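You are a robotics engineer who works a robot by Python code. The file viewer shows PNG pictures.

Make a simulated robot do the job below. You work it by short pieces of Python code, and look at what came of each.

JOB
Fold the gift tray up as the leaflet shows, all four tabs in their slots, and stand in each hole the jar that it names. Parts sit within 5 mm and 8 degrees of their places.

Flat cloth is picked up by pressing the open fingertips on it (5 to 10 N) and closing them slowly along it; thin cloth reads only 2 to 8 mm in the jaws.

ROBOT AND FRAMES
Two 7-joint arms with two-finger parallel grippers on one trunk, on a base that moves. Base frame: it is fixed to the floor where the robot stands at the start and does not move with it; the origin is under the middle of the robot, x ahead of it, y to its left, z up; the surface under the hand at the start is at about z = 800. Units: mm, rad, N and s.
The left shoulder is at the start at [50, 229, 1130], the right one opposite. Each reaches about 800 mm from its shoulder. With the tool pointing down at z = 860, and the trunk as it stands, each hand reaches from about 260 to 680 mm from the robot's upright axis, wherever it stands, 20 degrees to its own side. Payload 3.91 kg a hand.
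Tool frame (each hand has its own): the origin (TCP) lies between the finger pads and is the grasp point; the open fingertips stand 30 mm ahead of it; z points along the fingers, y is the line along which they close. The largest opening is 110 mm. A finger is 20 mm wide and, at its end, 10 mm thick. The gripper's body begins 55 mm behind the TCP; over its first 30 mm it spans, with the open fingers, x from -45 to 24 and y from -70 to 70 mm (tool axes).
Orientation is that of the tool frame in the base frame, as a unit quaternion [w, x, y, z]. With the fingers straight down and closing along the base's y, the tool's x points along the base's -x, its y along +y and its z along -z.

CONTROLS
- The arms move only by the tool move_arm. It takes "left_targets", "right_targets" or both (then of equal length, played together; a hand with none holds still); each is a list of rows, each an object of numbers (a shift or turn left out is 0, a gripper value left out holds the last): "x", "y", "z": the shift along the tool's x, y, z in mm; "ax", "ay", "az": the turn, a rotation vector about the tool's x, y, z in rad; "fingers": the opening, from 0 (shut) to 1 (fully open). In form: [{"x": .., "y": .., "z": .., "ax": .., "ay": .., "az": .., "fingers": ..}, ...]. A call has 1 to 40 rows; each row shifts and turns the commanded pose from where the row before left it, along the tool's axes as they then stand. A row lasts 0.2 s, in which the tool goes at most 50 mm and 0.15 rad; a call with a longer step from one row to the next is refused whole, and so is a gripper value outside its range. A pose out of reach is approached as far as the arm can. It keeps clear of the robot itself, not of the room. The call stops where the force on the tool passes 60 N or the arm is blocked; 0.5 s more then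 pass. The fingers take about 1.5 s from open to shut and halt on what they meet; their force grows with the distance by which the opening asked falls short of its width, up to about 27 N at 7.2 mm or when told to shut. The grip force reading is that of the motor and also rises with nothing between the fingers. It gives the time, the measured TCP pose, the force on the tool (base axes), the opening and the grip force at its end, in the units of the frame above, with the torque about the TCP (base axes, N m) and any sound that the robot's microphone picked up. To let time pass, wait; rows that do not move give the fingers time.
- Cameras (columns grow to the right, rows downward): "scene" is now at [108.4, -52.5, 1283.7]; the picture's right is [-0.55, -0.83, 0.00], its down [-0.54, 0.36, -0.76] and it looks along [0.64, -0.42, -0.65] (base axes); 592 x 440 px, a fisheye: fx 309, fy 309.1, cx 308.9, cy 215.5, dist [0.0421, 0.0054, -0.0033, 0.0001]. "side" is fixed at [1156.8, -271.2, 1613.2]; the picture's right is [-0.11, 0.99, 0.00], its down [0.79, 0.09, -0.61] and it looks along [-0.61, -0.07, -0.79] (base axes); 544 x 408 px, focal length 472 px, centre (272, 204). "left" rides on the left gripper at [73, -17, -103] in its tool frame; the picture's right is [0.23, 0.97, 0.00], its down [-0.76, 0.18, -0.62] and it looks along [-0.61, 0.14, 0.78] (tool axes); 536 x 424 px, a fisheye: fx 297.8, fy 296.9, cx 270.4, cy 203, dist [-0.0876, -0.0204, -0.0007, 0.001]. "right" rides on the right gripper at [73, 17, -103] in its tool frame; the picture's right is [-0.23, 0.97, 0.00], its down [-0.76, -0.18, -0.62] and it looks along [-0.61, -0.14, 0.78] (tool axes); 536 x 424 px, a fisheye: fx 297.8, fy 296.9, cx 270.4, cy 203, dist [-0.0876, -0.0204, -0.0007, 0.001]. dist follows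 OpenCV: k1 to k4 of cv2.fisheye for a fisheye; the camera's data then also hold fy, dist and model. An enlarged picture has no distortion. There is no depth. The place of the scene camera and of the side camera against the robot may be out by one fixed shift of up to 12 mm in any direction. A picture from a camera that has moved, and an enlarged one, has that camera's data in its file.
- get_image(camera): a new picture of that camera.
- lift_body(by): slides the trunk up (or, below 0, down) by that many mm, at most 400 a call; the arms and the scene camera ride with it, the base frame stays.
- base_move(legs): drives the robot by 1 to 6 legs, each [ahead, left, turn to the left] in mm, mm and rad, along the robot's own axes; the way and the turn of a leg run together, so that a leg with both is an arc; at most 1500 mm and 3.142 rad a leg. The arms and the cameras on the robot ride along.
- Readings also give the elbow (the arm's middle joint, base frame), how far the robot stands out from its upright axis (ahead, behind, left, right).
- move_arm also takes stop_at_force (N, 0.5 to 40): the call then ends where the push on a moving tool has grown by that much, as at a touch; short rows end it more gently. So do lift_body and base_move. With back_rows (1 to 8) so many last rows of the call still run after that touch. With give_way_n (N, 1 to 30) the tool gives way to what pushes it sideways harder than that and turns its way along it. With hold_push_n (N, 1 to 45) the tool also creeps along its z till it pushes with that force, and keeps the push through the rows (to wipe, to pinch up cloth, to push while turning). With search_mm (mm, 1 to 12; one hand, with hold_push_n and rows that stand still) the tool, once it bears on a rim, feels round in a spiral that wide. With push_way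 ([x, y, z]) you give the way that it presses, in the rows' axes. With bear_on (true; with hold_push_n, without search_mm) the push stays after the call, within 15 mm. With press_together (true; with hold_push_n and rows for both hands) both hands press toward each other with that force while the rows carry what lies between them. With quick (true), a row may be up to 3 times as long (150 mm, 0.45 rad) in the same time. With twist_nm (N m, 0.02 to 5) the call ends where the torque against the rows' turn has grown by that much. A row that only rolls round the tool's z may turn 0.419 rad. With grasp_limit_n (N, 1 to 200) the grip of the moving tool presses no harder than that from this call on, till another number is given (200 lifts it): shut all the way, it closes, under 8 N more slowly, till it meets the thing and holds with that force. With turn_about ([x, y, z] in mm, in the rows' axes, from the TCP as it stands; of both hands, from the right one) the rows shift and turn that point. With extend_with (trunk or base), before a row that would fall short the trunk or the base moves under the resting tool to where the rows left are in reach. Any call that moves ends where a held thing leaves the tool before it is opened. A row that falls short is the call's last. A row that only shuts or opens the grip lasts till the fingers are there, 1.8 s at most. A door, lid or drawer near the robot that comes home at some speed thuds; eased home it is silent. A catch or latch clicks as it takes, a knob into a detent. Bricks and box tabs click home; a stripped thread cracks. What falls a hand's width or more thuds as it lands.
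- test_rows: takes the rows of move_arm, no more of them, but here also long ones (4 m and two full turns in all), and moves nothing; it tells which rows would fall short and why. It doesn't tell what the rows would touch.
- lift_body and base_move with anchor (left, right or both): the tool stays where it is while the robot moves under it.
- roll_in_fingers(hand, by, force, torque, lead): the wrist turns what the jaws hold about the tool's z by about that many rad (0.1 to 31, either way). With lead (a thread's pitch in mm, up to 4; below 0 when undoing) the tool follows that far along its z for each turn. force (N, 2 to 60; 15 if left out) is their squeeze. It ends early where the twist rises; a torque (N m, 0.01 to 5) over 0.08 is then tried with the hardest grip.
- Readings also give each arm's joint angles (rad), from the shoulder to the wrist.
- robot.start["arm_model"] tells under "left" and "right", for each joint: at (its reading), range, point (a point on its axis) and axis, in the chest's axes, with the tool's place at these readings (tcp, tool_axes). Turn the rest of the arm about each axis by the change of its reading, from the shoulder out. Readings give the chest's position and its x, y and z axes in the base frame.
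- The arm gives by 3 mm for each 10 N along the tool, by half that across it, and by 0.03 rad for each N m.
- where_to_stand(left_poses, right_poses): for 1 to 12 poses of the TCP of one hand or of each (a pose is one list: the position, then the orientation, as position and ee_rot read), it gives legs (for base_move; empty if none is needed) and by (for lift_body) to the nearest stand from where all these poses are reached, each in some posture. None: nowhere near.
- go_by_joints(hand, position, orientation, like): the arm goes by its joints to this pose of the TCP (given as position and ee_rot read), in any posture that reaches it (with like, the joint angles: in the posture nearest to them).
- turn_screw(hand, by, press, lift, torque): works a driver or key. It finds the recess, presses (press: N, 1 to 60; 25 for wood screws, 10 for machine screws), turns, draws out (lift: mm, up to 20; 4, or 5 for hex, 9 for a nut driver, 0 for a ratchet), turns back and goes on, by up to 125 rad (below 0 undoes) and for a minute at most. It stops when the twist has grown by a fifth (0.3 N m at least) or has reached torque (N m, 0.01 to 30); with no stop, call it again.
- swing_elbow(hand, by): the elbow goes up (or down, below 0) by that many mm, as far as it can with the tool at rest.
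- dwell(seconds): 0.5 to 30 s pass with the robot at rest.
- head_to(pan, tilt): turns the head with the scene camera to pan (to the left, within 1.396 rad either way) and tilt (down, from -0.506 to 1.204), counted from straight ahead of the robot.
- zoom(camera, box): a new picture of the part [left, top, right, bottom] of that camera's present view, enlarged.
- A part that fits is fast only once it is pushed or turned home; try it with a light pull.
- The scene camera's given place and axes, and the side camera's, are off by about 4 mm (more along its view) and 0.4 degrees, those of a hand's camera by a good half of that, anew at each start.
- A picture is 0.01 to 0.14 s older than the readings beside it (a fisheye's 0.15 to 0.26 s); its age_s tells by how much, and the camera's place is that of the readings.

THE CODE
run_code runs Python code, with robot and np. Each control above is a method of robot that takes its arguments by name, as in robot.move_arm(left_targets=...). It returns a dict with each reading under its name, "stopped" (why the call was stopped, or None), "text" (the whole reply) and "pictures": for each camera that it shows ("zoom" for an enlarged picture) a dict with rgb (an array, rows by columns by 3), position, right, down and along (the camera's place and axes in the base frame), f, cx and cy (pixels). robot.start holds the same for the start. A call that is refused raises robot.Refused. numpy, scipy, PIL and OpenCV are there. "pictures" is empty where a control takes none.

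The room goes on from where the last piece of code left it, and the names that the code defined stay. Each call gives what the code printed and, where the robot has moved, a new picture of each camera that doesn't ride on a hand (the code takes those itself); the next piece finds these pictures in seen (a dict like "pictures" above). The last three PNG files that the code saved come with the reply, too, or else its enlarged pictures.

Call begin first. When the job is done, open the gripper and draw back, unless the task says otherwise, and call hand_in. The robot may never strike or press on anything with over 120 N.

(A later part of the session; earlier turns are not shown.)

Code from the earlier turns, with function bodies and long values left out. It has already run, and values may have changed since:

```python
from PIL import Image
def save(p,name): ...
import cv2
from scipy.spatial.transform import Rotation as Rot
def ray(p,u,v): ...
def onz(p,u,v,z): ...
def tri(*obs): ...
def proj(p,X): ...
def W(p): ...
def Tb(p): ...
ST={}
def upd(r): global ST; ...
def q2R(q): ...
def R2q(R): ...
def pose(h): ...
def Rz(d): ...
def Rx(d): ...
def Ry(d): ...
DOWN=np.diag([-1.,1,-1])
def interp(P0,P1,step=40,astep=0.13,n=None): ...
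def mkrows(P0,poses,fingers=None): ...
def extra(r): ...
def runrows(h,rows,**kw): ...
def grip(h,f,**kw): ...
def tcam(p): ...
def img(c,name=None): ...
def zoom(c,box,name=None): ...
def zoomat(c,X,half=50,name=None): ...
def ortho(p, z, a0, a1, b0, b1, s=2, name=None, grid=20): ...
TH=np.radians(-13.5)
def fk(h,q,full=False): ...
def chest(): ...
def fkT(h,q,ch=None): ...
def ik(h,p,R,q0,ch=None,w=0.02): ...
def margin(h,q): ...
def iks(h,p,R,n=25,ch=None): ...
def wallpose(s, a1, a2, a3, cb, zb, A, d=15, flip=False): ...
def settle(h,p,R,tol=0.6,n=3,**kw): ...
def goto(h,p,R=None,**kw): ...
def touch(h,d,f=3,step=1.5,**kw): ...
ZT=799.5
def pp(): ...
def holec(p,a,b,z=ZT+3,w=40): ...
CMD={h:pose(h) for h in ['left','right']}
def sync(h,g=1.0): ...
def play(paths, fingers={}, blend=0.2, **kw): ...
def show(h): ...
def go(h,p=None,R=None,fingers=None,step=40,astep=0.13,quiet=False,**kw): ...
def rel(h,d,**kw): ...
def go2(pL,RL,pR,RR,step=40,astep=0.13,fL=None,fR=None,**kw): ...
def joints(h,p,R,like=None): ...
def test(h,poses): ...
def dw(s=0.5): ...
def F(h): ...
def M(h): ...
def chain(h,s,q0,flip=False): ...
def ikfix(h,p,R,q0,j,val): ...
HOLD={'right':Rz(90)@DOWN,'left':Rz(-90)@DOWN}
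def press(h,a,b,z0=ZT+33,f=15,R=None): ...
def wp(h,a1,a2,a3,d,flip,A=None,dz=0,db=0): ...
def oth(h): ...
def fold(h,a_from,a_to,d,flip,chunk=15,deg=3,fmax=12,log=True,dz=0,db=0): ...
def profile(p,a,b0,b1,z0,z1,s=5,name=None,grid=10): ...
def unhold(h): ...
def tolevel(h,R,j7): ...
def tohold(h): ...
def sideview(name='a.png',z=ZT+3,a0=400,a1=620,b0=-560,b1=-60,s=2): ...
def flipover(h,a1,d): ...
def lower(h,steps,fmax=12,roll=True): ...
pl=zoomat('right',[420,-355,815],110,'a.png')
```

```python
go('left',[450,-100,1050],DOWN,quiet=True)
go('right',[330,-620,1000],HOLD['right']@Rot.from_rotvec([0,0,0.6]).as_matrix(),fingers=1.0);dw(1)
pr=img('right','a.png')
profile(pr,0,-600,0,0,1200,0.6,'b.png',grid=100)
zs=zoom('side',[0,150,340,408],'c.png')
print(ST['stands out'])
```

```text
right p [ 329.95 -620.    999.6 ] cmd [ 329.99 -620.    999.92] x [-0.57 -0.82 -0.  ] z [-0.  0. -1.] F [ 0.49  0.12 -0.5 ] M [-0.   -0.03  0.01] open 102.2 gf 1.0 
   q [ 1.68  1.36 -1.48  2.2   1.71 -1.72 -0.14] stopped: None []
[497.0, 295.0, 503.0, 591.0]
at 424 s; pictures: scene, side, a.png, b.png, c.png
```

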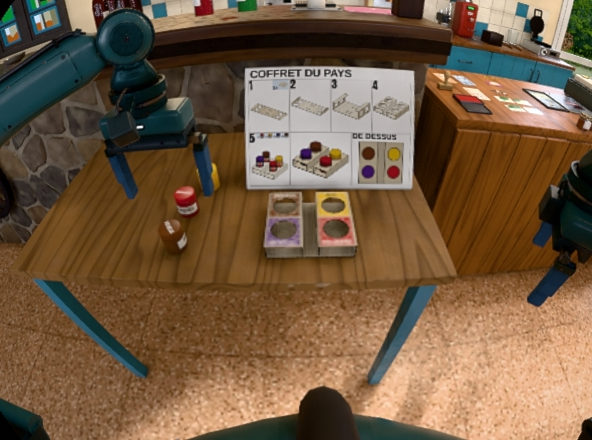

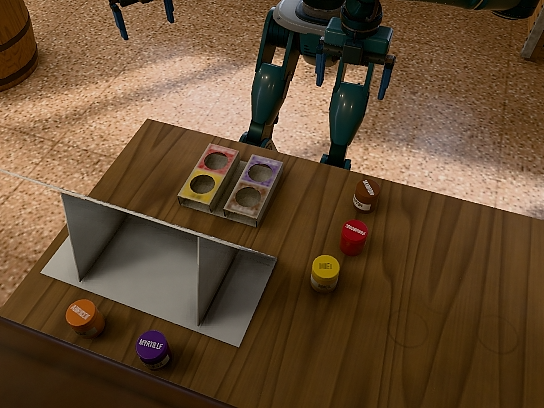

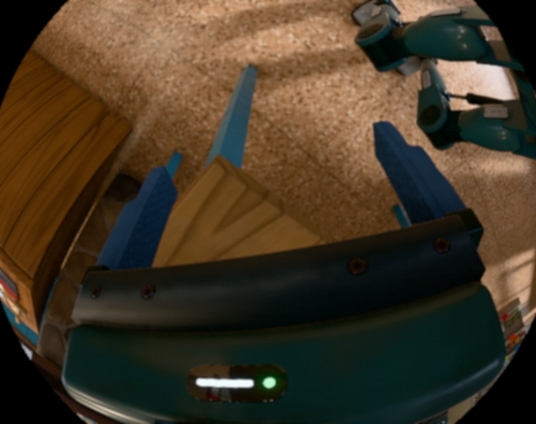

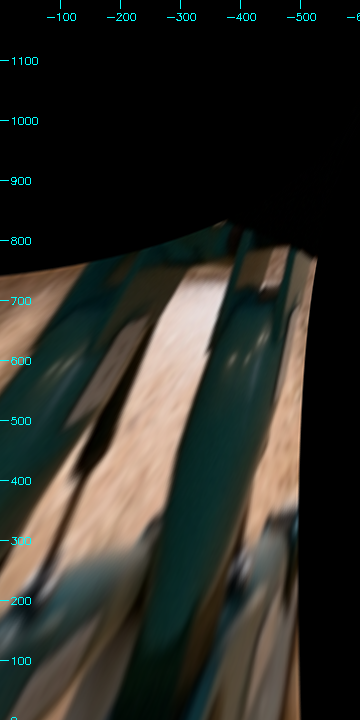

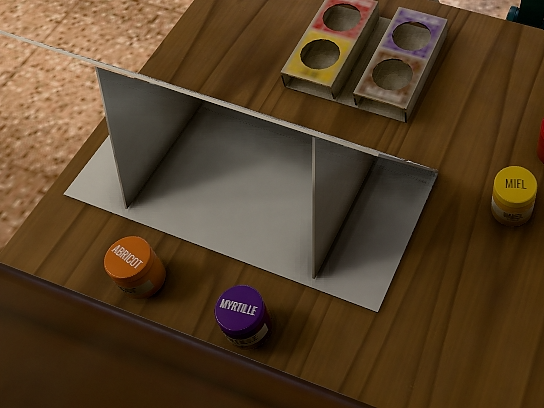

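```python
def sidep(p):
    p=dict(p);p['position']=p['position']+np.array([9.5,-1.3,0]);return p
zs=sidep(zs);sc=img('scene')
zt=zoomat('scene',[830,-160,1050],40,'a.png')
print('leaf topL',tri((zs,379,157),(sc,245,68.5)),tri((zs,420,166),(sc,245,68.5)))
print('foot L',onz(zs,437,172,803),onz(sc,247,189,803),'base farL',onz(zs,378,311,803),'base farR',onz(zs,64,194,803))
print('purple',onz(zs,241,309,858),'orange',onz(zs,127,257,858))
S2=sidep(img('side'))
print('miel',tri((S2,325,266),(sc,207,170)),'framb',tri((S2,355,231),(sc,185,194)),'marron',tri((S2,367,189),(sc,172,229)))
for uv in [(100,140),(130,136),(200,132)]: print('table far edge',onz(sc,*uv,800))
go('left',[560,-40,1050],DOWN,quiet=True);dw(1)
pl=img('left','b.png')
```

```text
leaf topL (array([ 885.33, -155.7 , 1063.27]), [1.9, 1.9]) (array([ 883.38, -137.66, 1061.09]), [20.1, 20.1])
foot L [ 733.19 -151.8   803.  ] [ 727.78 -156.05  803.  ] base farL [ 924.55 -154.12  803.  ] base farR [ 917.76 -574.4   803.  ]
purple [ 989.   -278.01  858.  ] orange [ 979.1  -422.51  858.  ]
miel (array([746.68, -54.31, 852.49]), [2.0, 2.0]) framb (array([652.18, -21.43, 852.74]), [3.1, 3.1]) marron (array([539.7 , -23.24, 851.97]), [3.5, 3.5])
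table far edge [1078.05  489.65  800.  ]
table far edge [1081.92  349.46  800.  ]
table far edge [1063.97   58.35  800.  ]
at 426 s; pictures: scene, side, a.png, b.png
```

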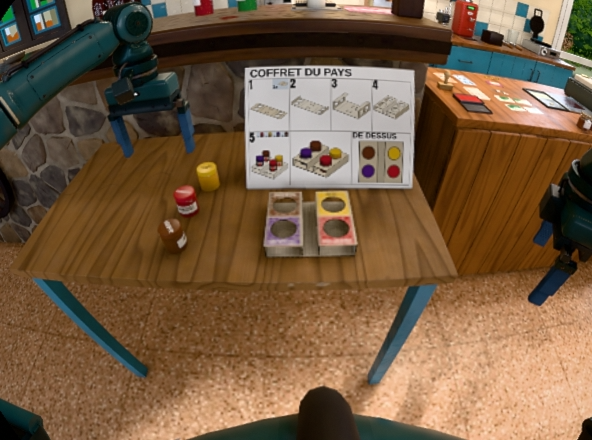

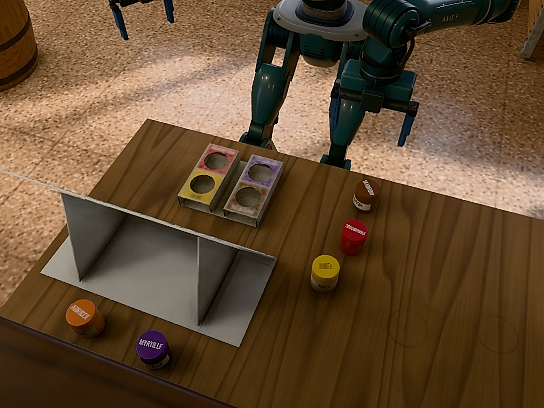

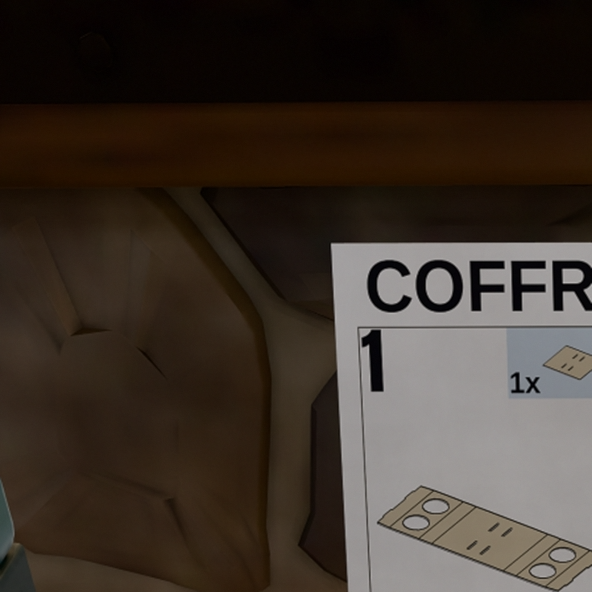

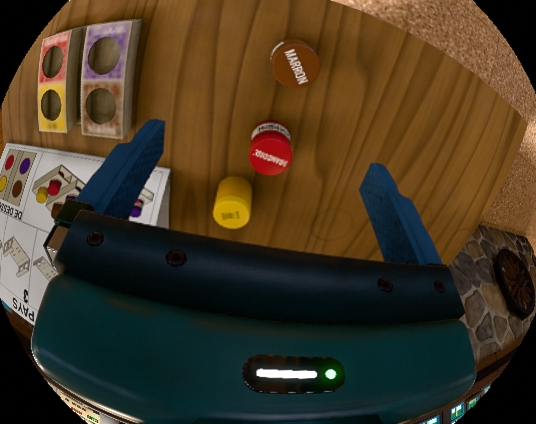

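```python
go('left',[420,-60,1030],DOWN,quiet=True)
go('right',[330,-600,1020],HOLD['right']@Rot.from_rotvec([0,0,1.2]).as_matrix(),fingers=0.5,quiet=True)
def drive(legs):
    r=upd(robot.base_move(legs=legs));dw();sync('left');sync('right')
    print('robot',Tb(list(ST['robot x, y, heading'][:2])+[0]),np.degrees(ST['robot x, y, heading'][2]-TH),r['stopped'],extra(r),ST['stands out'])
drive([[140,30,0.02]])
def lift(by):
    r=upd(robot.lift_body(by=by));dw();sync('left');sync('right');print(r['stopped'],extra(r),ST['trunk travel left (down, up)'],Tb(ST['chest position']))
go('left',[600,-40,980],DOWN,blend=0.4);dw(1)
pl=img('left');ortho(pl,853,490,790,-120,60,3,'a.png',grid=10)
go('left',[560,-305,960],DOWN,blend=0.4);dw(1)
pl2=img('left');ortho(pl2,ZT+35,490,700,-410,-200,4,'b.png',grid=10);
```

```text
robot [ 135.12 -266.83    0.  ] -0.25098708313975704 None [] [467.0, 295.0, 538.0, 585.0]
left p [596.24 -42.28 980.1 ] cmd [598.5  -40.91 980.04] x [-1. -0.  0.] z [-0.  0. -1.] F [-0.07  0.7  -0.1 ] M [ 0.   -0.01  0.03] open 110.0 gf 0.1 
   q [ 1.62  0.87 -1.51  1.79  1.62 -1.66  0.93] stopped: None []
left p [ 560.29 -305.03  956.7 ] cmd [ 560.12 -305.01  958.68] x [-1.  0. -0.] z [ 0.  0. -1.] F [ 0.24 -0.15 -0.3 ] M [ 0.01 -0.02 -0.04] open 110.0 gf 0.1 
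   q [ 1.62  0.15 -1.55  1.56  1.61 -1.6   1.41] stopped: None []
at 436 s; pictures: scene, side, a.png, b.png
```

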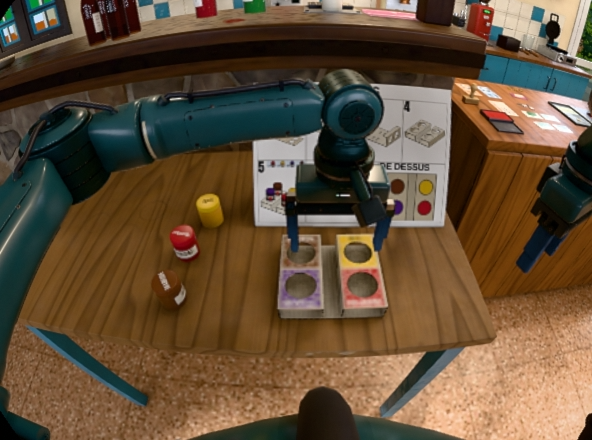

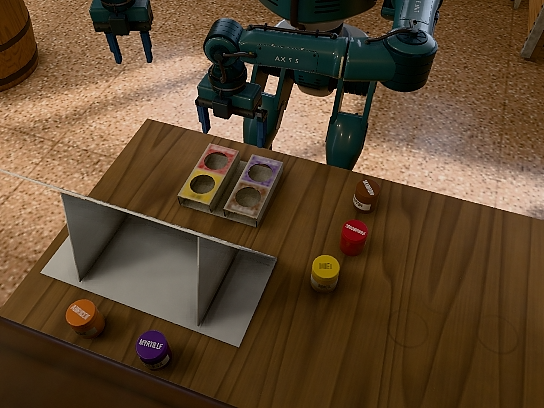

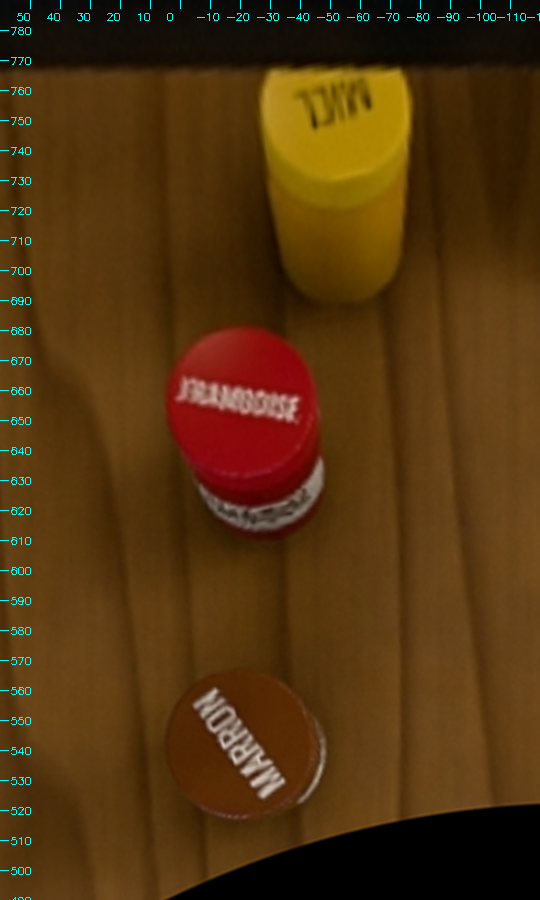

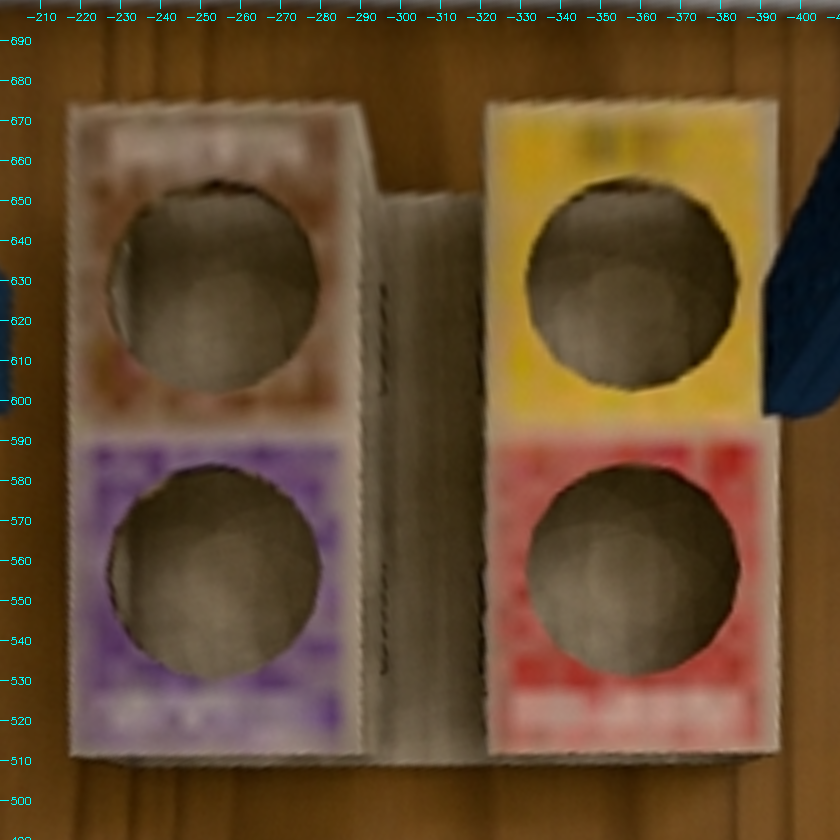

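```python
def camcmd(h,p):
    # camera of picture p, moved from the noisy reading onto the commanded pose
    pm,Rm=pose(h);pc,Rc=CMD[h];D=Rc@Rm.T;q=dict(p)
    q['position']=pc+D@(p['position']-pm)
    for k in ['right','down','along']:q[k]=D@p[k]
    return q
from scipy.ndimage import map_coordinates,gaussian_filter
def circ(p,a,b,z,r0,r1,w=45,s=5,rng_=10):
    im=ortho(p,z,a-w,a+w,b-w,b+w,s,grid=0);f=gaussian_filter(im.astype(float),(2,2,0))
    gy,gx=np.gradient(f,axis=(0,1));t=np.linspace(0,2*np.pi,90,endpoint=False);c,sn=np.cos(t),np.sin(t)
    def score(x,y,r):
        X=x+r*c;Y=y+r*sn;v=0
        for k in range(3): v=v+(map_coordinates(gx[...,k],[Y,X],order=1)*c+map_coordinates(gy[...,k],[Y,X],order=1)*sn)**2
        return np.minimum(np.sqrt(v),4).mean()
    best=max((score(w*s+dx,w*s+dy,r),w*s+dx,w*s+dy,r) for dx in range(-rng_*s,rng_*s+1,4) for dy in range(-rng_*s,rng_*s+1,4) for r in np.arange(r0*s,r1*s+1,4))
    _,x,y,r=best
    best=max((score(x+dx,y+dy,r+dr),x+dx,y+dy,r+dr) for dx in range(-4,5) for dy in range(-4,5) for dr in range(-3,4))
    _,x,y,r=best
    for k in range(0,90,3): cv2.circle(im,(int(x+r*c[k]),int(y+r*sn[k])),1,(0,255,0),-1)
    return np.array([a+w-y/s,b+w-x/s]),2*r/s,im
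def look(h,a,b,z,r0,r1,R=DOWN,hover=65):
    go(h,[a,b,max(z+hover,CMD[h][0][2])],R,quiet=True,blend=0.15)
    go(h,[a,b,z+hover],R,quiet=True,blend=0.15);dw(0.7)
    p=zoomat(h,[a,b,z],90)
    c,d,im=circ(camcmd(h,p),a,b,z,r0,r1);c2,_,_=circ(p,c[0],c[1],z,d/2,d/2,rng_=4)
    print('circle',c,'d',d,'by reading',c2,'read-cmd',pose(h)[0]-CMD[h][0]);return c,im
HOLES={'fl':(628.8,-253.3),'fr':(629.2,-358),'nr':(557.8,-358.3),'nl':(557.5,-253.5)}
ims=[];HM={}
for k,v in HOLES.items():
    HM[k],im=look('left',*v,ZT+35,26,27.5);ims.append(im)
Image.fromarray(np.vstack([np.hstack(ims[:2]),np.hstack(ims[:1:-1])])).save('a.png')
go('left',[600,-150,960],quiet=True)
cy,im=look('left',750,-53,857,23.5,25.5);Image.fromarray(im).save('b.png');show('left')
```

```text
circle [ 626.2 -250.3] d 53.2 by reading [ 629.6 -251.3] read-cmd [ 2.93 -1.14  1.1 ]
circle [ 629.4 -359.2] d 52.8 by reading [ 630.  -358.2] read-cmd [-0.22  0.71  1.62]
circle [ 558.2 -359.7] d 53.2 by reading [ 559.  -357.5] read-cmd [0.27 2.23 0.08]
circle [ 557.7 -255.1] d 53.6 by reading [ 557.1 -253.1] read-cmd [-0.57  1.81 -0.34]
circle [752.4 -50.4] d 48.6 by reading [752.2 -50. ] read-cmd [ 0.3   0.51 -0.87]
left p [750.36 -52.38 921.  ] cmd [750.07 -52.89 921.87] x [-1. -0.  0.] z [-0. -0. -1.] F [-0.78 -0.19 -0.3 ] M [ 0.   -0.01  0.  ] open 110.0 gf 0.2 
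   q [ 1.51  0.43 -1.55  0.9   1.53 -1.53  0.48] stopped: None []
at 449 s; pictures: scene, side, a.png, b.png
```

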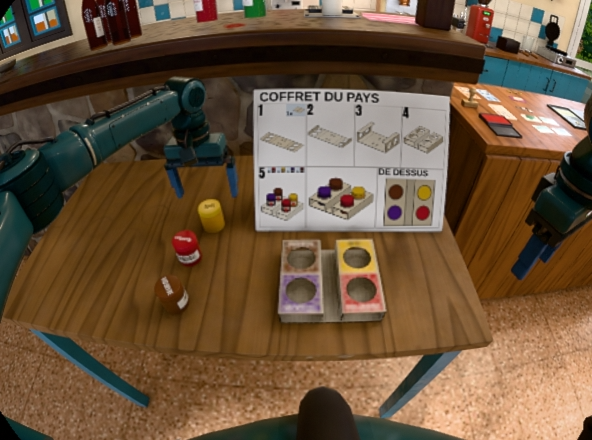

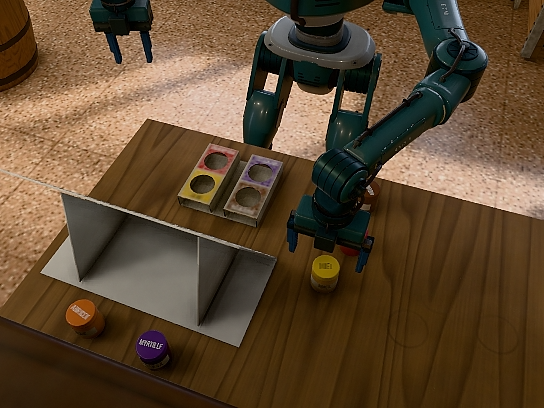

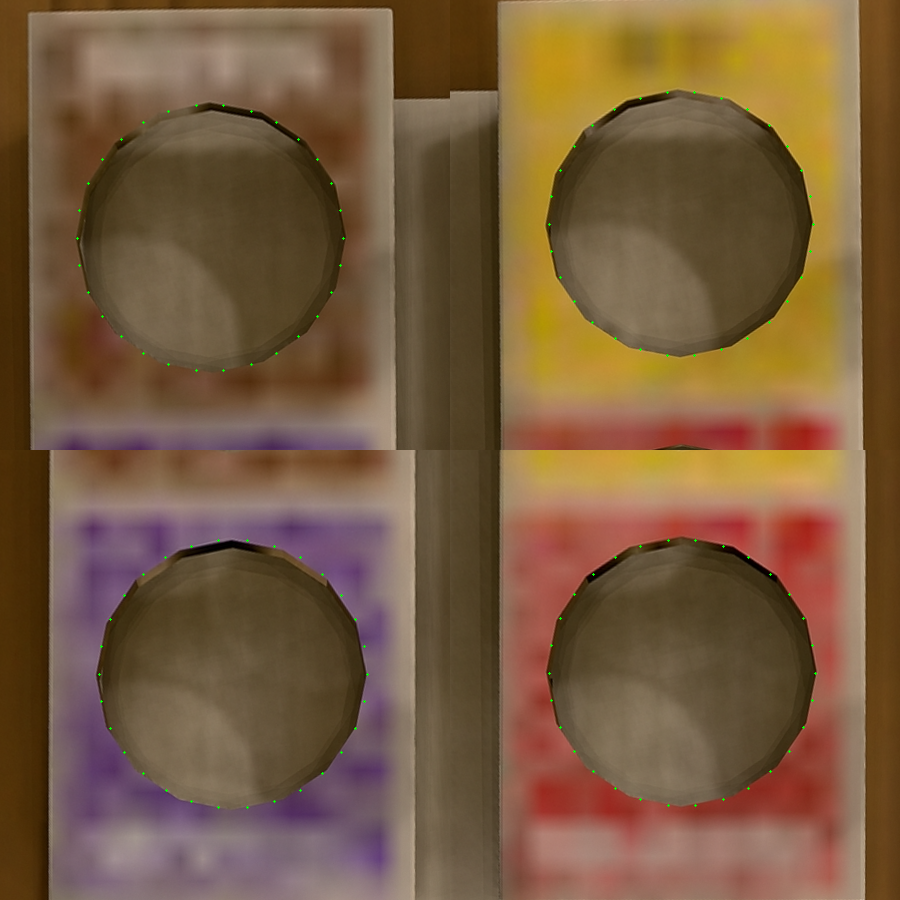

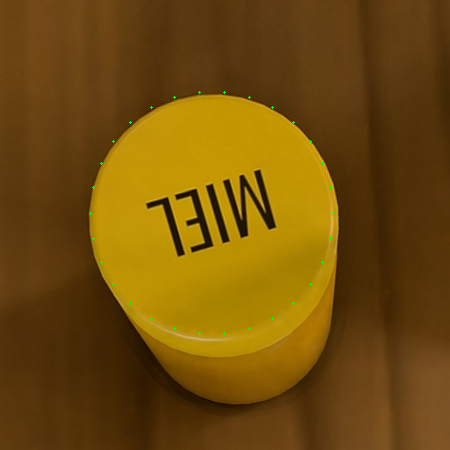

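```python
HOLES={'fl':(629.0,-252.8),'fr':(629.5,-357.8),'nr':(558.0,-358.0),'nl':(557.5,-253.2)}
def gof(h,p,R,**kw):
    # go, then correct once by the reading
    go(h,p,R,quiet=True,**kw)
def pickjar(h,c,R=DOWN,zt=868):
    go(h,[c[0],c[1],905],R,fingers=0.62,quiet=True,step=15,blend=0.4);dw(0.5)
    r=go(h,[c[0],c[1],zt],R,step=5,stop_at_force=5,blend=0.4)
    if r['stopped']: return False
    grip(h,0,grasp_limit_n=20);dw();show(h)
    rel(h,[0,0,20],step=5,quiet=True,blend=0);rel(h,[0,0,75],step=20,quiet=True);dw(0.7);show(h);return True
def inhand(h,dz=-11):
    p,R=pose(h);z=p[2]+dz
    pz=zoomat(h,[p[0],p[1],z],90)
    c,d,im=circ(pz,p[0],p[1],z,23.5,25.5,rng_=6);print('lid - tcp',c-p[:2],'d',d);return c-p[:2],im
pickjar('left',(752.3,-50.3))
off,im=inhand('left');Image.fromarray(im).save('a.png');img('left','b.png');
```

```text
left p [752.48 -50.94 869.3 ] cmd [752.37 -50.56 868.52] x [-1. -0.  0.] z [-0. -0. -1.] F [-0.38  1.14 -1.1 ] M [ 0.03  0.05 -0.01] open 68.2 gf 0.0 
   q [ 1.44  0.4  -1.56  0.84  1.51 -1.46  0.45] stopped: None []
left p [752.53 -50.73 869.4 ] cmd [752.37 -50.56 868.52] x [-1. -0.  0.] z [-0. -0. -1.] F [-0.91  1.22 -0.2 ] M [ 0.   -0.01  0.01] open 49.5 gf 18.3 
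   q [ 1.44  0.4  -1.56  0.84  1.51 -1.46  0.45] stopped: None []
left p [750.56 -51.51 963.5 ] cmd [751.99 -50.82 963.46] x [-1. -0.  0.] z [-0. -0. -1.] F [-0.48  0.3  -2.5 ] M [ 0.01 -0.01  0.04] open 49.5 gf 18.2 
   q [ 1.61  0.43 -1.55  0.9   1.58 -1.62  0.48] stopped: None []
lid - tcp [-0.6 -0.4] d 49.8
at 458 s; pictures: scene, side, a.png, b.png
```

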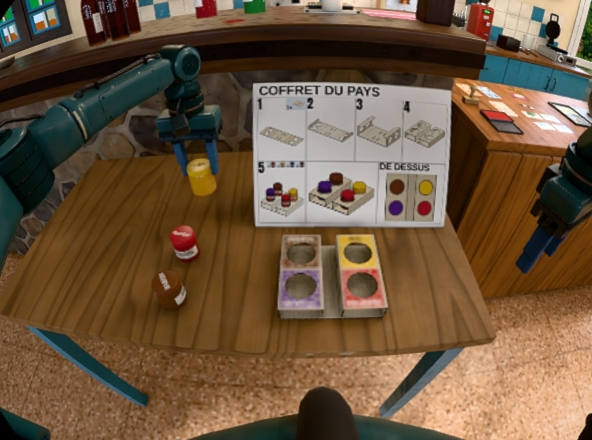

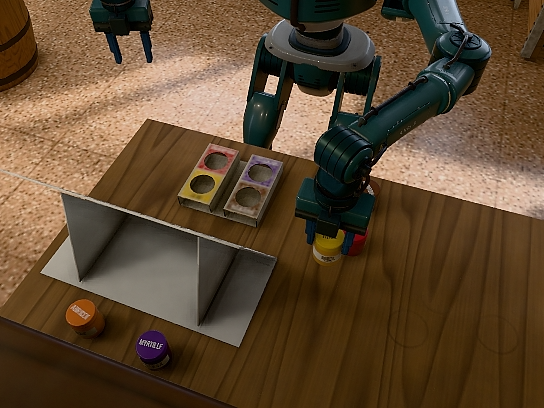

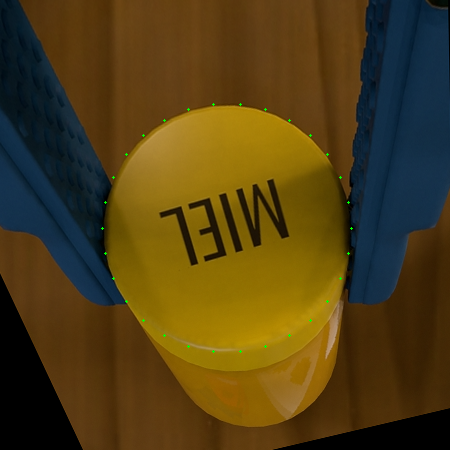

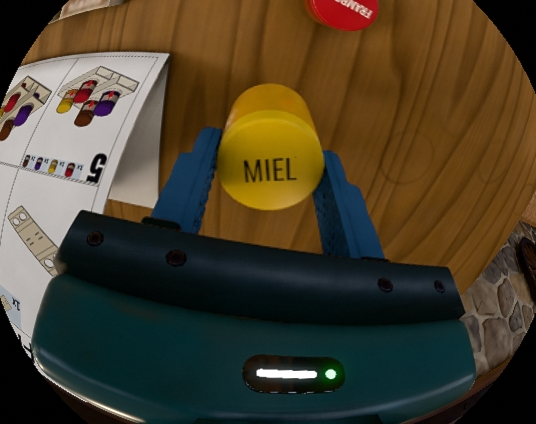

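```python
def hover(h,k,off,R=DOWN):
    t=np.array(HOLES[k])-off
    go(h,[t[0],t[1],CMD[h][0][2]],R,quiet=True,step=30)
    go(h,[t[0],t[1],925],R,quiet=True,step=15,blend=0.3);go(h,[t[0],t[1],911],R,quiet=True,step=4,blend=0.3);dw(0.7);show(h)
def checkalign(h,k,off,ref):
    # place of the tray from a free hole, in the same picture as the jar
    p=img(h);tp=pose(h)[0];out=[]
    for r_ in ref:
        c,d,im=circ(zoomat(h,[*HOLES[r_],ZT+35],70),*HOLES[r_],ZT+35,26,27.5,rng_=5)
        e=c+np.array(HOLES[k])-HOLES[r_]-(tp[:2]+off);out.append(e);print(r_,'hole - jar',e,'d',d)
    return np.mean(out,0)
go('left',[629,-60,963],quiet=True,step=30)
hover('left','fr',off)
e=checkalign('left','fr',off,['nr','nl'])
zoomat('left',[*HOLES['fr'],840],80,'a.png');zoomat('scene',[*HOLES['fr'],840],30,'b.png');zoomat('side',[*HOLES['fr'],840],30,'c.png');
```

```text
left p [ 628.74 -358.84  910.5 ] cmd [ 629.55 -357.62  910.94] x [-1. -0. -0.] z [ 0.  0. -1.] F [-0.07  0.29 -1.5 ] M [ 0.01 -0.02  0.  ] open 49.5 gf 17.8 
   q [ 1.52 -0.1  -1.57  1.06  1.52 -1.55  1.17] stopped: None []
nr hole - jar [2.36 2.24] d 52.8
nl hole - jar [1.56 2.44] d 53.6
at 465 s; pictures: scene, side, a.png, b.png, c.png
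```

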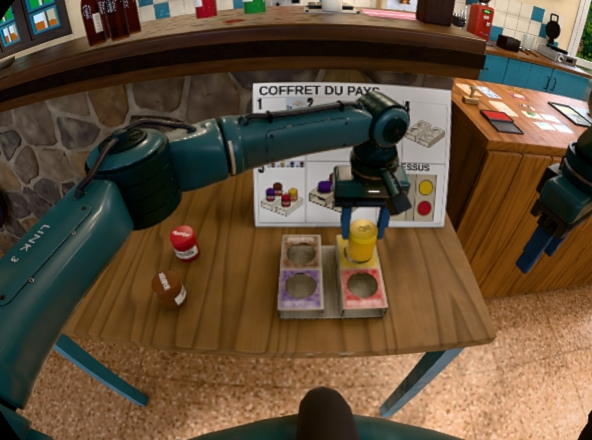

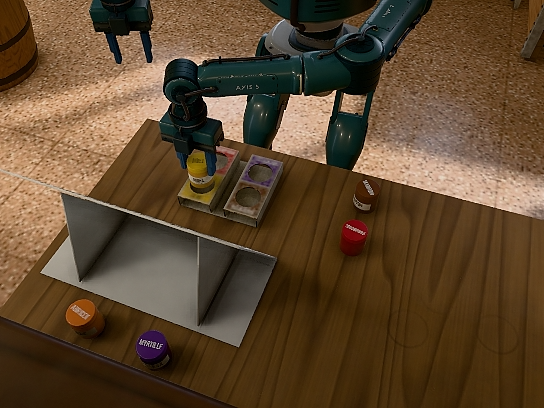

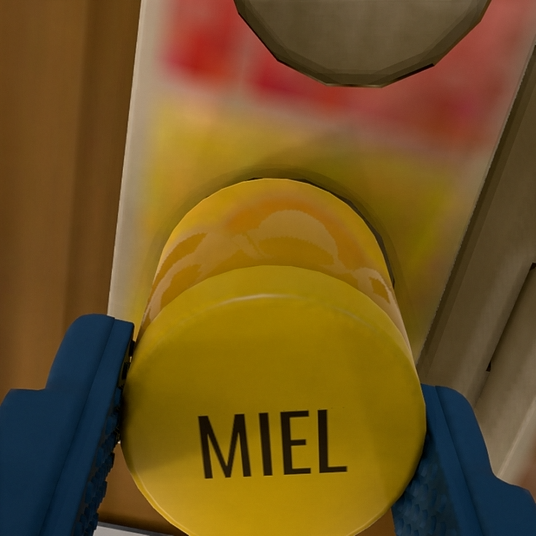

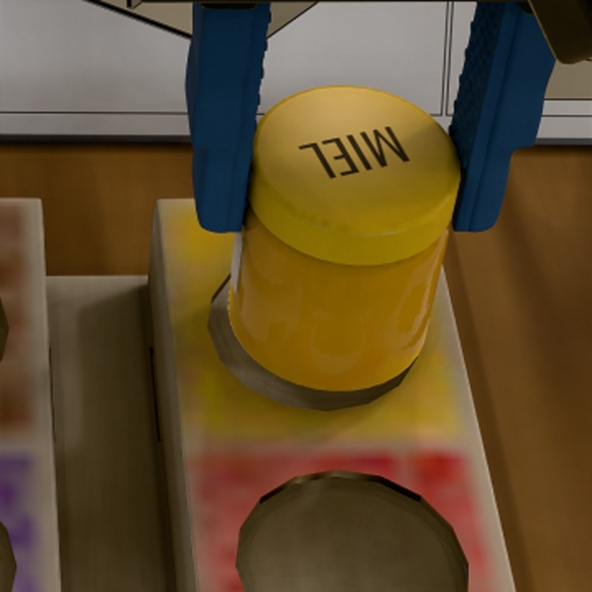

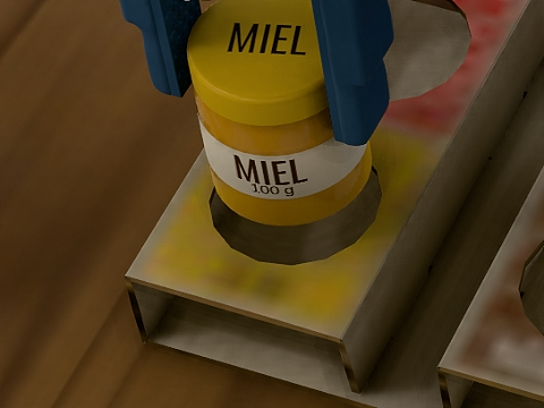

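```python
rel('left',[1.8,2.3,-3],blend=0,quiet=True);dw(0.7)
e=checkalign('left','fr',off,['nr','nl'])
if np.linalg.norm(e)>1.2:
    rel('left',[e[0],e[1],-1],blend=0,quiet=True);dw(0.7);e=checkalign('left','fr',off,['nr','nl'])
p=CMD['left'][0].copy();p[2]=866
go('left',p,step=2,stop_at_force=4,blend=0);dw();show('left')
zoomat('scene',[*HOLES['fr'],840],30,'b.png');zoomat('side',[*HOLES['fr'],840],30,'c.png');
```

```text
nr hole - jar [ 1.68 -2.67] d 52.8
nl hole - jar [ 0.68 -1.87] d 53.6
nr hole - jar [-1.06  2.73] d 53.2
nl hole - jar [-1.66  3.13] d 53.6
left p [ 630.32 -356.4   871.2 ] cmd [ 630.32 -356.4   871.2 ] x [-1. -0. -0.] z [ 0.  0. -1.] F [ 0.05 -0.19 -1.7 ] M [ 0.01 -0.03 -0.01] open 49.5 gf 18.9 
   q [ 1.45 -0.11 -1.6   1.02  1.47 -1.49  1.14] stopped: stopped in row 21 (left hand): the force on the tool changed by as much as was asked; the commanded pose now lies on the row's line, as far along as the tool got []
left p [ 631.32 -358.01  870.9 ] cmd [ 630.32 -356.4   871.2 ] x [-1. -0. -0.] z [ 0.  0. -1.] F [ 0.28  0.99 -0.2 ] M [-0.01 -0.02 -0.01] open 49.5 gf 17.6 
   q [ 1.45 -0.11 -1.6   1.02  1.47 -1.49  1.15] stopped: None []
at 473 s; pictures: scene, side, b.png, c.png
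```

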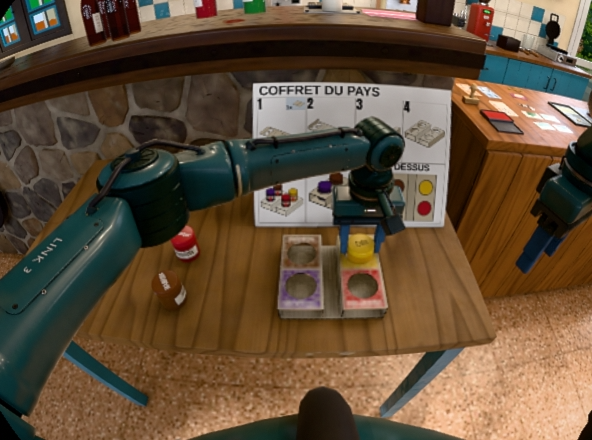

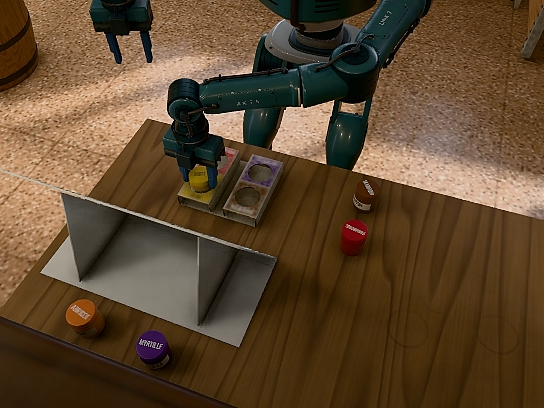

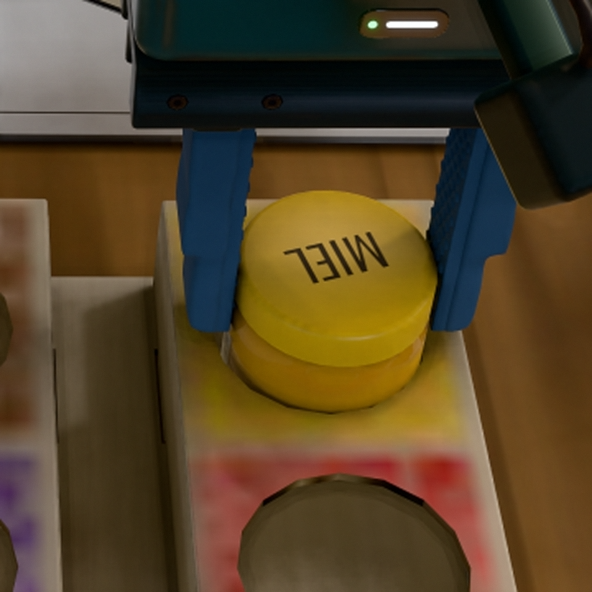

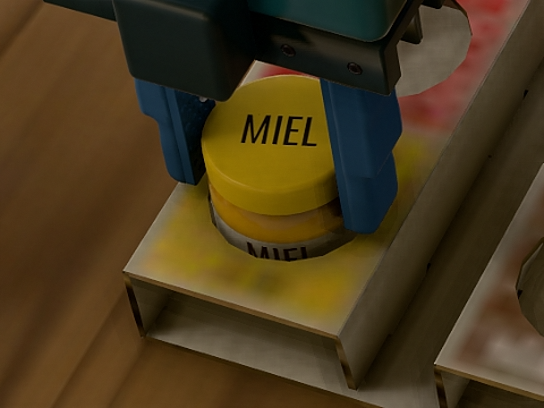

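```python
def release(h):
    grip(h,0.62);dw(0.5);rel(h,[0,0,30],step=6,quiet=True,blend=0);rel(h,[0,0,62],step=25,quiet=True,blend=0.4);show(h)
release('left')
go('left',[600,-150,963],fingers=1.0,quiet=True)
c,im=look('left',654,-21,857,23.5,25.5);Image.fromarray(im).save('a.png')
pickjar('left',c)
off,im=inhand('left');Image.fromarray(im).save('b.png')
```

```text
left p [ 632.11 -356.59  965.1 ] cmd [ 631.03 -356.48  963.96] x [-1. -0. -0.] z [ 0.  0. -1.] F [0.58 0.14 0.3 ] M [-0.02  0.01  0.01] open 68.5 gf 0.0 
   q [ 1.58 -0.1  -1.48  1.04  1.53 -1.65  1.15] stopped: None []
circle [652.  -19.8] d 49.4 by reading [653.4 -19. ] read-cmd [ 1.35  0.76 -0.18]
left p [652.44 -19.33 868.9 ] cmd [652.18 -19.61 868.36] x [-1.  0.  0.] z [ 0.  0. -1.] F [-0.36  0.22  0.  ] M [ 0.01 -0.02  0.  ] open 68.0 gf 0.0 
   q [ 1.36  0.78 -1.49  1.5   1.43 -1.5   0.72] stopped: None []
left p [652.59 -19.08 868.7 ] cmd [652.18 -19.61 868.36] x [-1.  0. -0.] z [ 0.  0. -1.] F [0.44 0.72 0.7 ] M [-0.    0.02  0.01] open 48.8 gf 17.9 
   q [ 1.36  0.78 -1.49  1.5   1.43 -1.5   0.72] stopped: None []
left p [653.06 -20.2  963.4 ] cmd [652.38 -19.76 963.33] x [-1.  0. -0.] z [ 0.  0. -1.] F [ 0.56 -0.17 -2.  ] M [-0.   -0.03 -0.02] open 48.8 gf 18.1 
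   q [ 1.54  0.79 -1.44  1.52  1.54 -1.68  0.73] stopped: None []
lid - tcp [ 1.6 -1. ] d 49.4
at 490 s; pictures: scene, side, a.png, b.png
```

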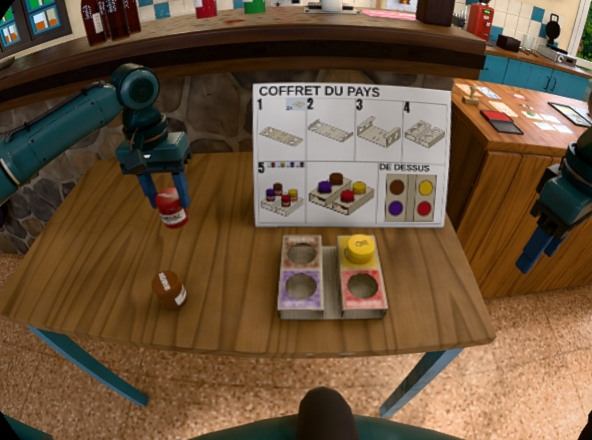

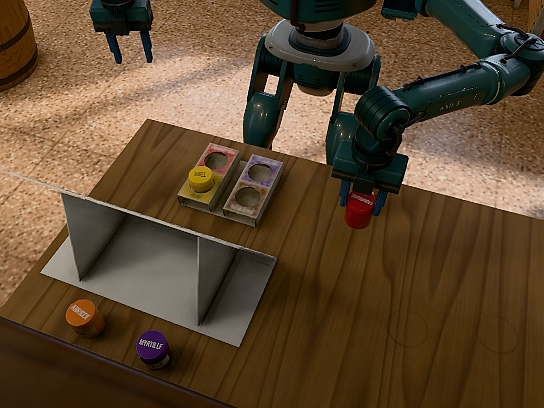

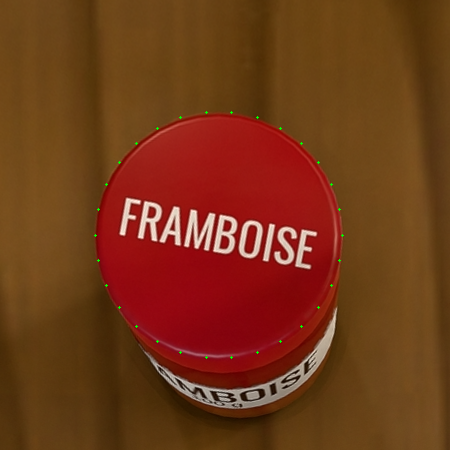

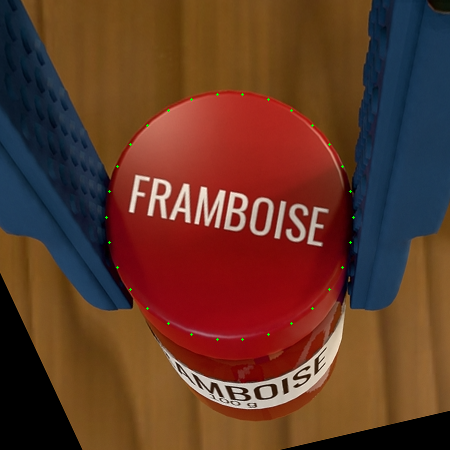

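```python
for k in HOLES: HOLES[k]=tuple(np.array(HOLES[k])+[-0.4,-1.0])
def align(h,k,off,ref,n=4):
    for i in range(n):
        e=checkalign(h,k,off,ref)
        if np.linalg.norm(e)<1.3: break
        rel(h,[0.5*e[0],0.5*e[1],-0.7],blend=0,quiet=True);dw(0.7)
    return e
hover('left','nr',off)
e=align('left','nr',off,['nl','fl'])
zoomat('scene',[*HOLES['nr'],840],30,'b.png');zoomat('side',[*HOLES['nr'],840],30,'c.png');
```

```text
left p [ 554.46 -357.85  910.9 ] cmd [ 555.5  -357.93  910.91] x [-1.  0. -0.] z [ 0.  0. -1.] F [ 0.08  0.95 -1.  ] M [-0.04 -0.01  0.  ] open 48.8 gf 18.3 
   q [ 1.48 -0.01 -1.54  1.41  1.47 -1.59  1.43] stopped: None []
nl hole - jar [0.94 2.45] d 53.2
fl hole - jar [-0.26  1.85] d 50.8
nl hole - jar [-0.64 -0.51] d 53.2
fl hole - jar [-1.64 -0.91] d 50.8
nl hole - jar [-0.18  0.4 ] d 53.2
fl hole - jar [-1.18  0.6 ] d 50.8
at 498 s; pictures: scene, side, b.png, c.png
```

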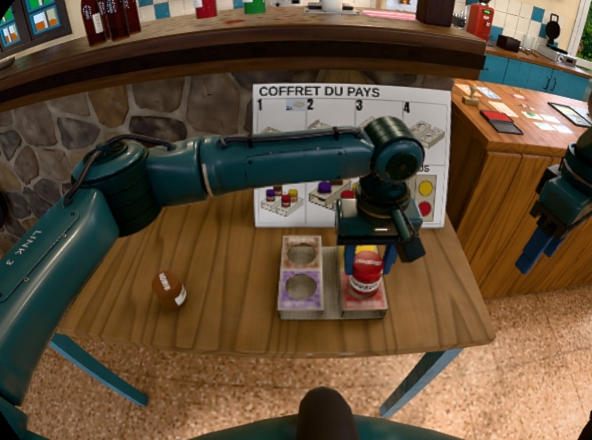

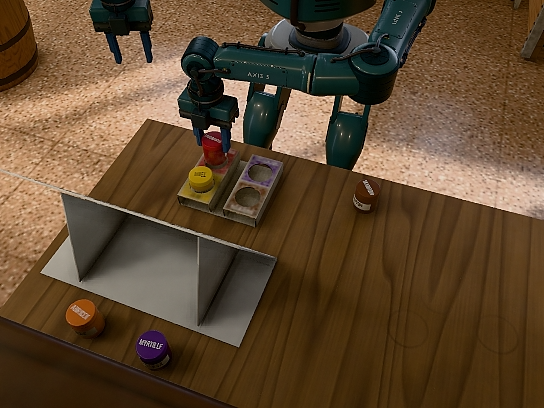

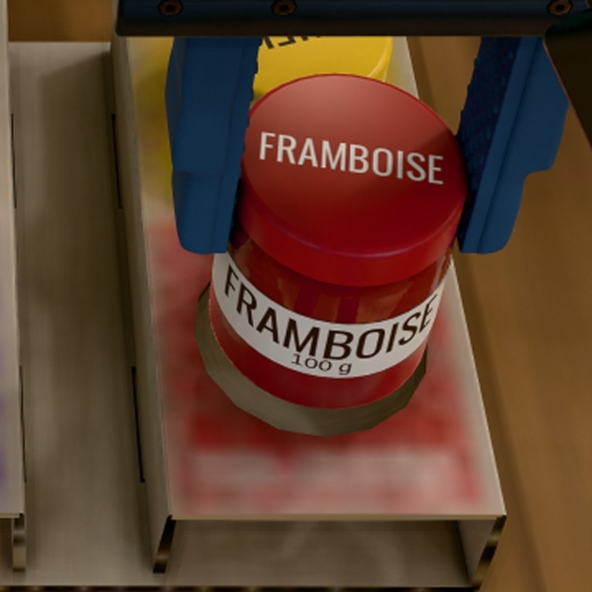

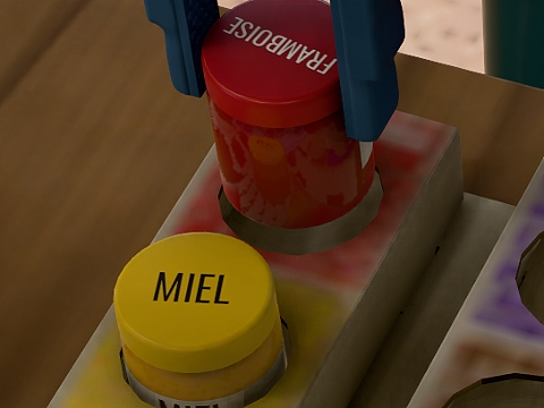

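```python
def insert(h):
    p=CMD[h][0].copy();p[2]=866
    go(h,p,step=2,stop_at_force=4,blend=0);dw();show(h)
    return pose(h)[0][2]<875
if insert('left'):
    release('left')
    go('left',[560,-150,963],fingers=1.0,quiet=True)
    c,im=look('left',541.5,-20,857,23.5,25.5);Image.fromarray(im).save('a.png')
    pickjar('left',c+[0.5,0])
    off,im=inhand('left');Image.fromarray(im).save('b.png')
```

```text
left p [ 554.32 -357.27  870.4 ] cmd [ 554.32 -357.27  870.4 ] x [-1.  0. -0.] z [ 0.  0. -1.] F [ 0.1   0.85 -2.4 ] M [-0.01 -0.04 -0.01] open 48.8 gf 18.1 
   q [ 1.41 -0.01 -1.58  1.4   1.41 -1.53  1.42] stopped: stopped in row 21 (left hand): the force on the tool changed by as much as was asked; the commanded pose now lies on the row's line, as far along as the tool got []
left p [ 554.34 -357.37  870.2 ] cmd [ 554.32 -357.27  870.4 ] x [-1.  0. -0.] z [ 0.  0. -1.] F [ 0.05  0.63 -1.  ] M [-0.    0.01 -0.01] open 48.8 gf 18.1 
   q [ 1.41 -0.01 -1.58  1.4   1.41 -1.53  1.42] stopped: None []
left p [ 554.17 -357.51  965.1 ] cmd [ 554.26 -357.36  963.48] x [-1.  0. -0.] z [ 0.  0. -1.] F [ 0.67 -0.66  0.  ] M [-0.02  0.01  0.01] open 68.0 gf 0.0 
   q [ 1.54 -0.01 -1.44  1.42  1.52 -1.69  1.44] stopped: None []
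circle [541.7 -20. ] d 49.0 by reading [542.3 -19.8] read-cmd [0.58 0.29 0.6 ]
left p [543.1  -19.66 868.7 ] cmd [542.56 -19.86 868.28] x [-1.  0.  0.] z [-0.  0. -1.] F [ 0.15  0.24 -0.5 ] M [-0.01  0.01  0.03] open 68.2 gf 0.1 
   q [ 1.31  1.03 -1.49  1.99  1.38 -1.49  0.97] stopped: None []
left p [543.07 -19.56 868.6 ] cmd [542.56 -19.86 868.28] x [-1.  0.  0.] z [-0.  0. -1.] F [-0.34 -0.29  0.5 ] M [ 0.03 -0.    0.  ] open 49.5 gf 17.4 
   q [ 1.3   1.03 -1.49  1.99  1.38 -1.49  0.97] stopped: None []
left p [543.39 -21.75 964.9 ] cmd [542.7  -20.23 963.64] x [-1.  0.  0.] z [-0.  0. -1.] F [ 0.37  0.6  -2.1 ] M [-0.01 -0.02  0.  ] open 49.5 gf 18.2 
   q [ 1.46  1.03 -1.36  2.01  1.57 -1.7   0.98] stopped: None []
lid - tcp [ 0.2 -0.4] d 49.8
at 520 s; pictures: scene, side, a.png, b.png
```

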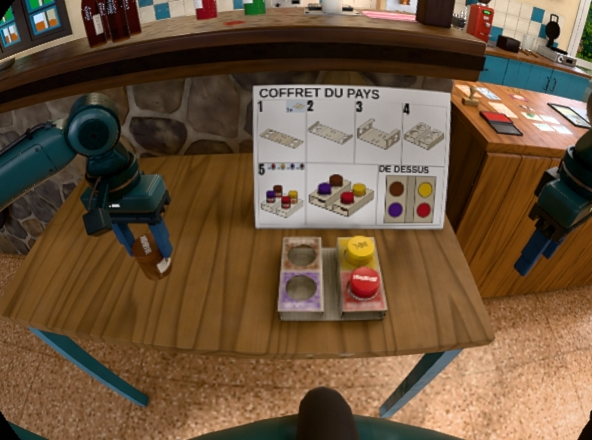

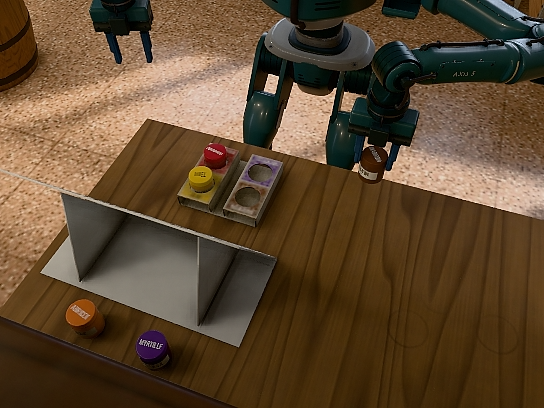

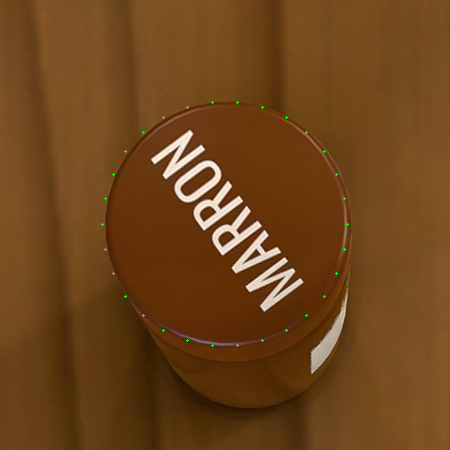

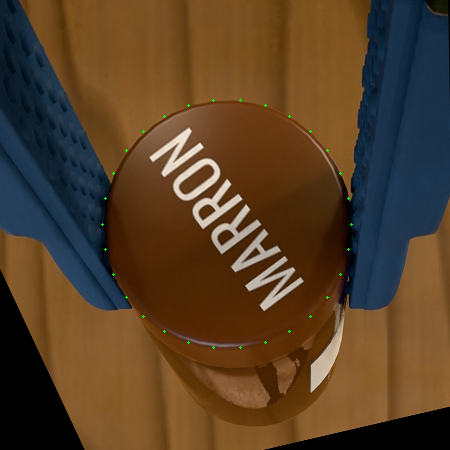

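```python
hover('left','fl',off)
e=align('left','fl',off,['nl'])
zoomat('scene',[*HOLES['fl'],840],30,'a.png')
if np.linalg.norm(e)<2.2 and insert('left'):
    release('left')
    go('left',[520,-80,1000],quiet=True)
zoomat('scene',[590,-305,840],60,'b.png');zoomat('side',[590,-305,840],55,'c.png');
```

```text
left p [ 629.15 -252.61  911.4 ] cmd [ 628.68 -253.12  911.09] x [-1.  0.  0.] z [-0.  0. -1.] F [ 0.66  0.26 -1.7 ] M [-0.    0.02  0.  ] open 49.5 gf 17.9 
   q [ 1.42  0.24 -1.46  1.39  1.41 -1.61  1.15] stopped: None []
nl hole - jar [0.85 1.01] d 53.2
nl hole - jar [ 0.69 -0.12] d 53.2
left p [ 629.64 -252.08  898.6 ] cmd [ 629.64 -252.08  898.6 ] x [-1. -0.  0.] z [-0. -0. -1.] F [ 0.41 -0.   -2.5 ] M [ 0.03 -0.01  0.02] open 49.5 gf 18.2 
   q [ 1.4   0.24 -1.47  1.39  1.39 -1.6   1.15] stopped: stopped in row 9 (left hand): the force on the tool changed by as much as was asked; the commanded pose now lies on the row's line, as far along as the tool got []
left p [ 629.64 -252.08  898.7 ] cmd [ 629.64 -252.08  898.6 ] x [-1. -0.  0.] z [-0. -0. -1.] F [ 1.23 -0.42 -1.9 ] M [ 0.   -0.05  0.  ] open 49.5 gf 18.0 
   q [ 1.4   0.24 -1.47  1.39  1.39 -1.59  1.15] stopped: None []
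at 529 s; pictures: scene, side, a.png, b.png, c.png
```

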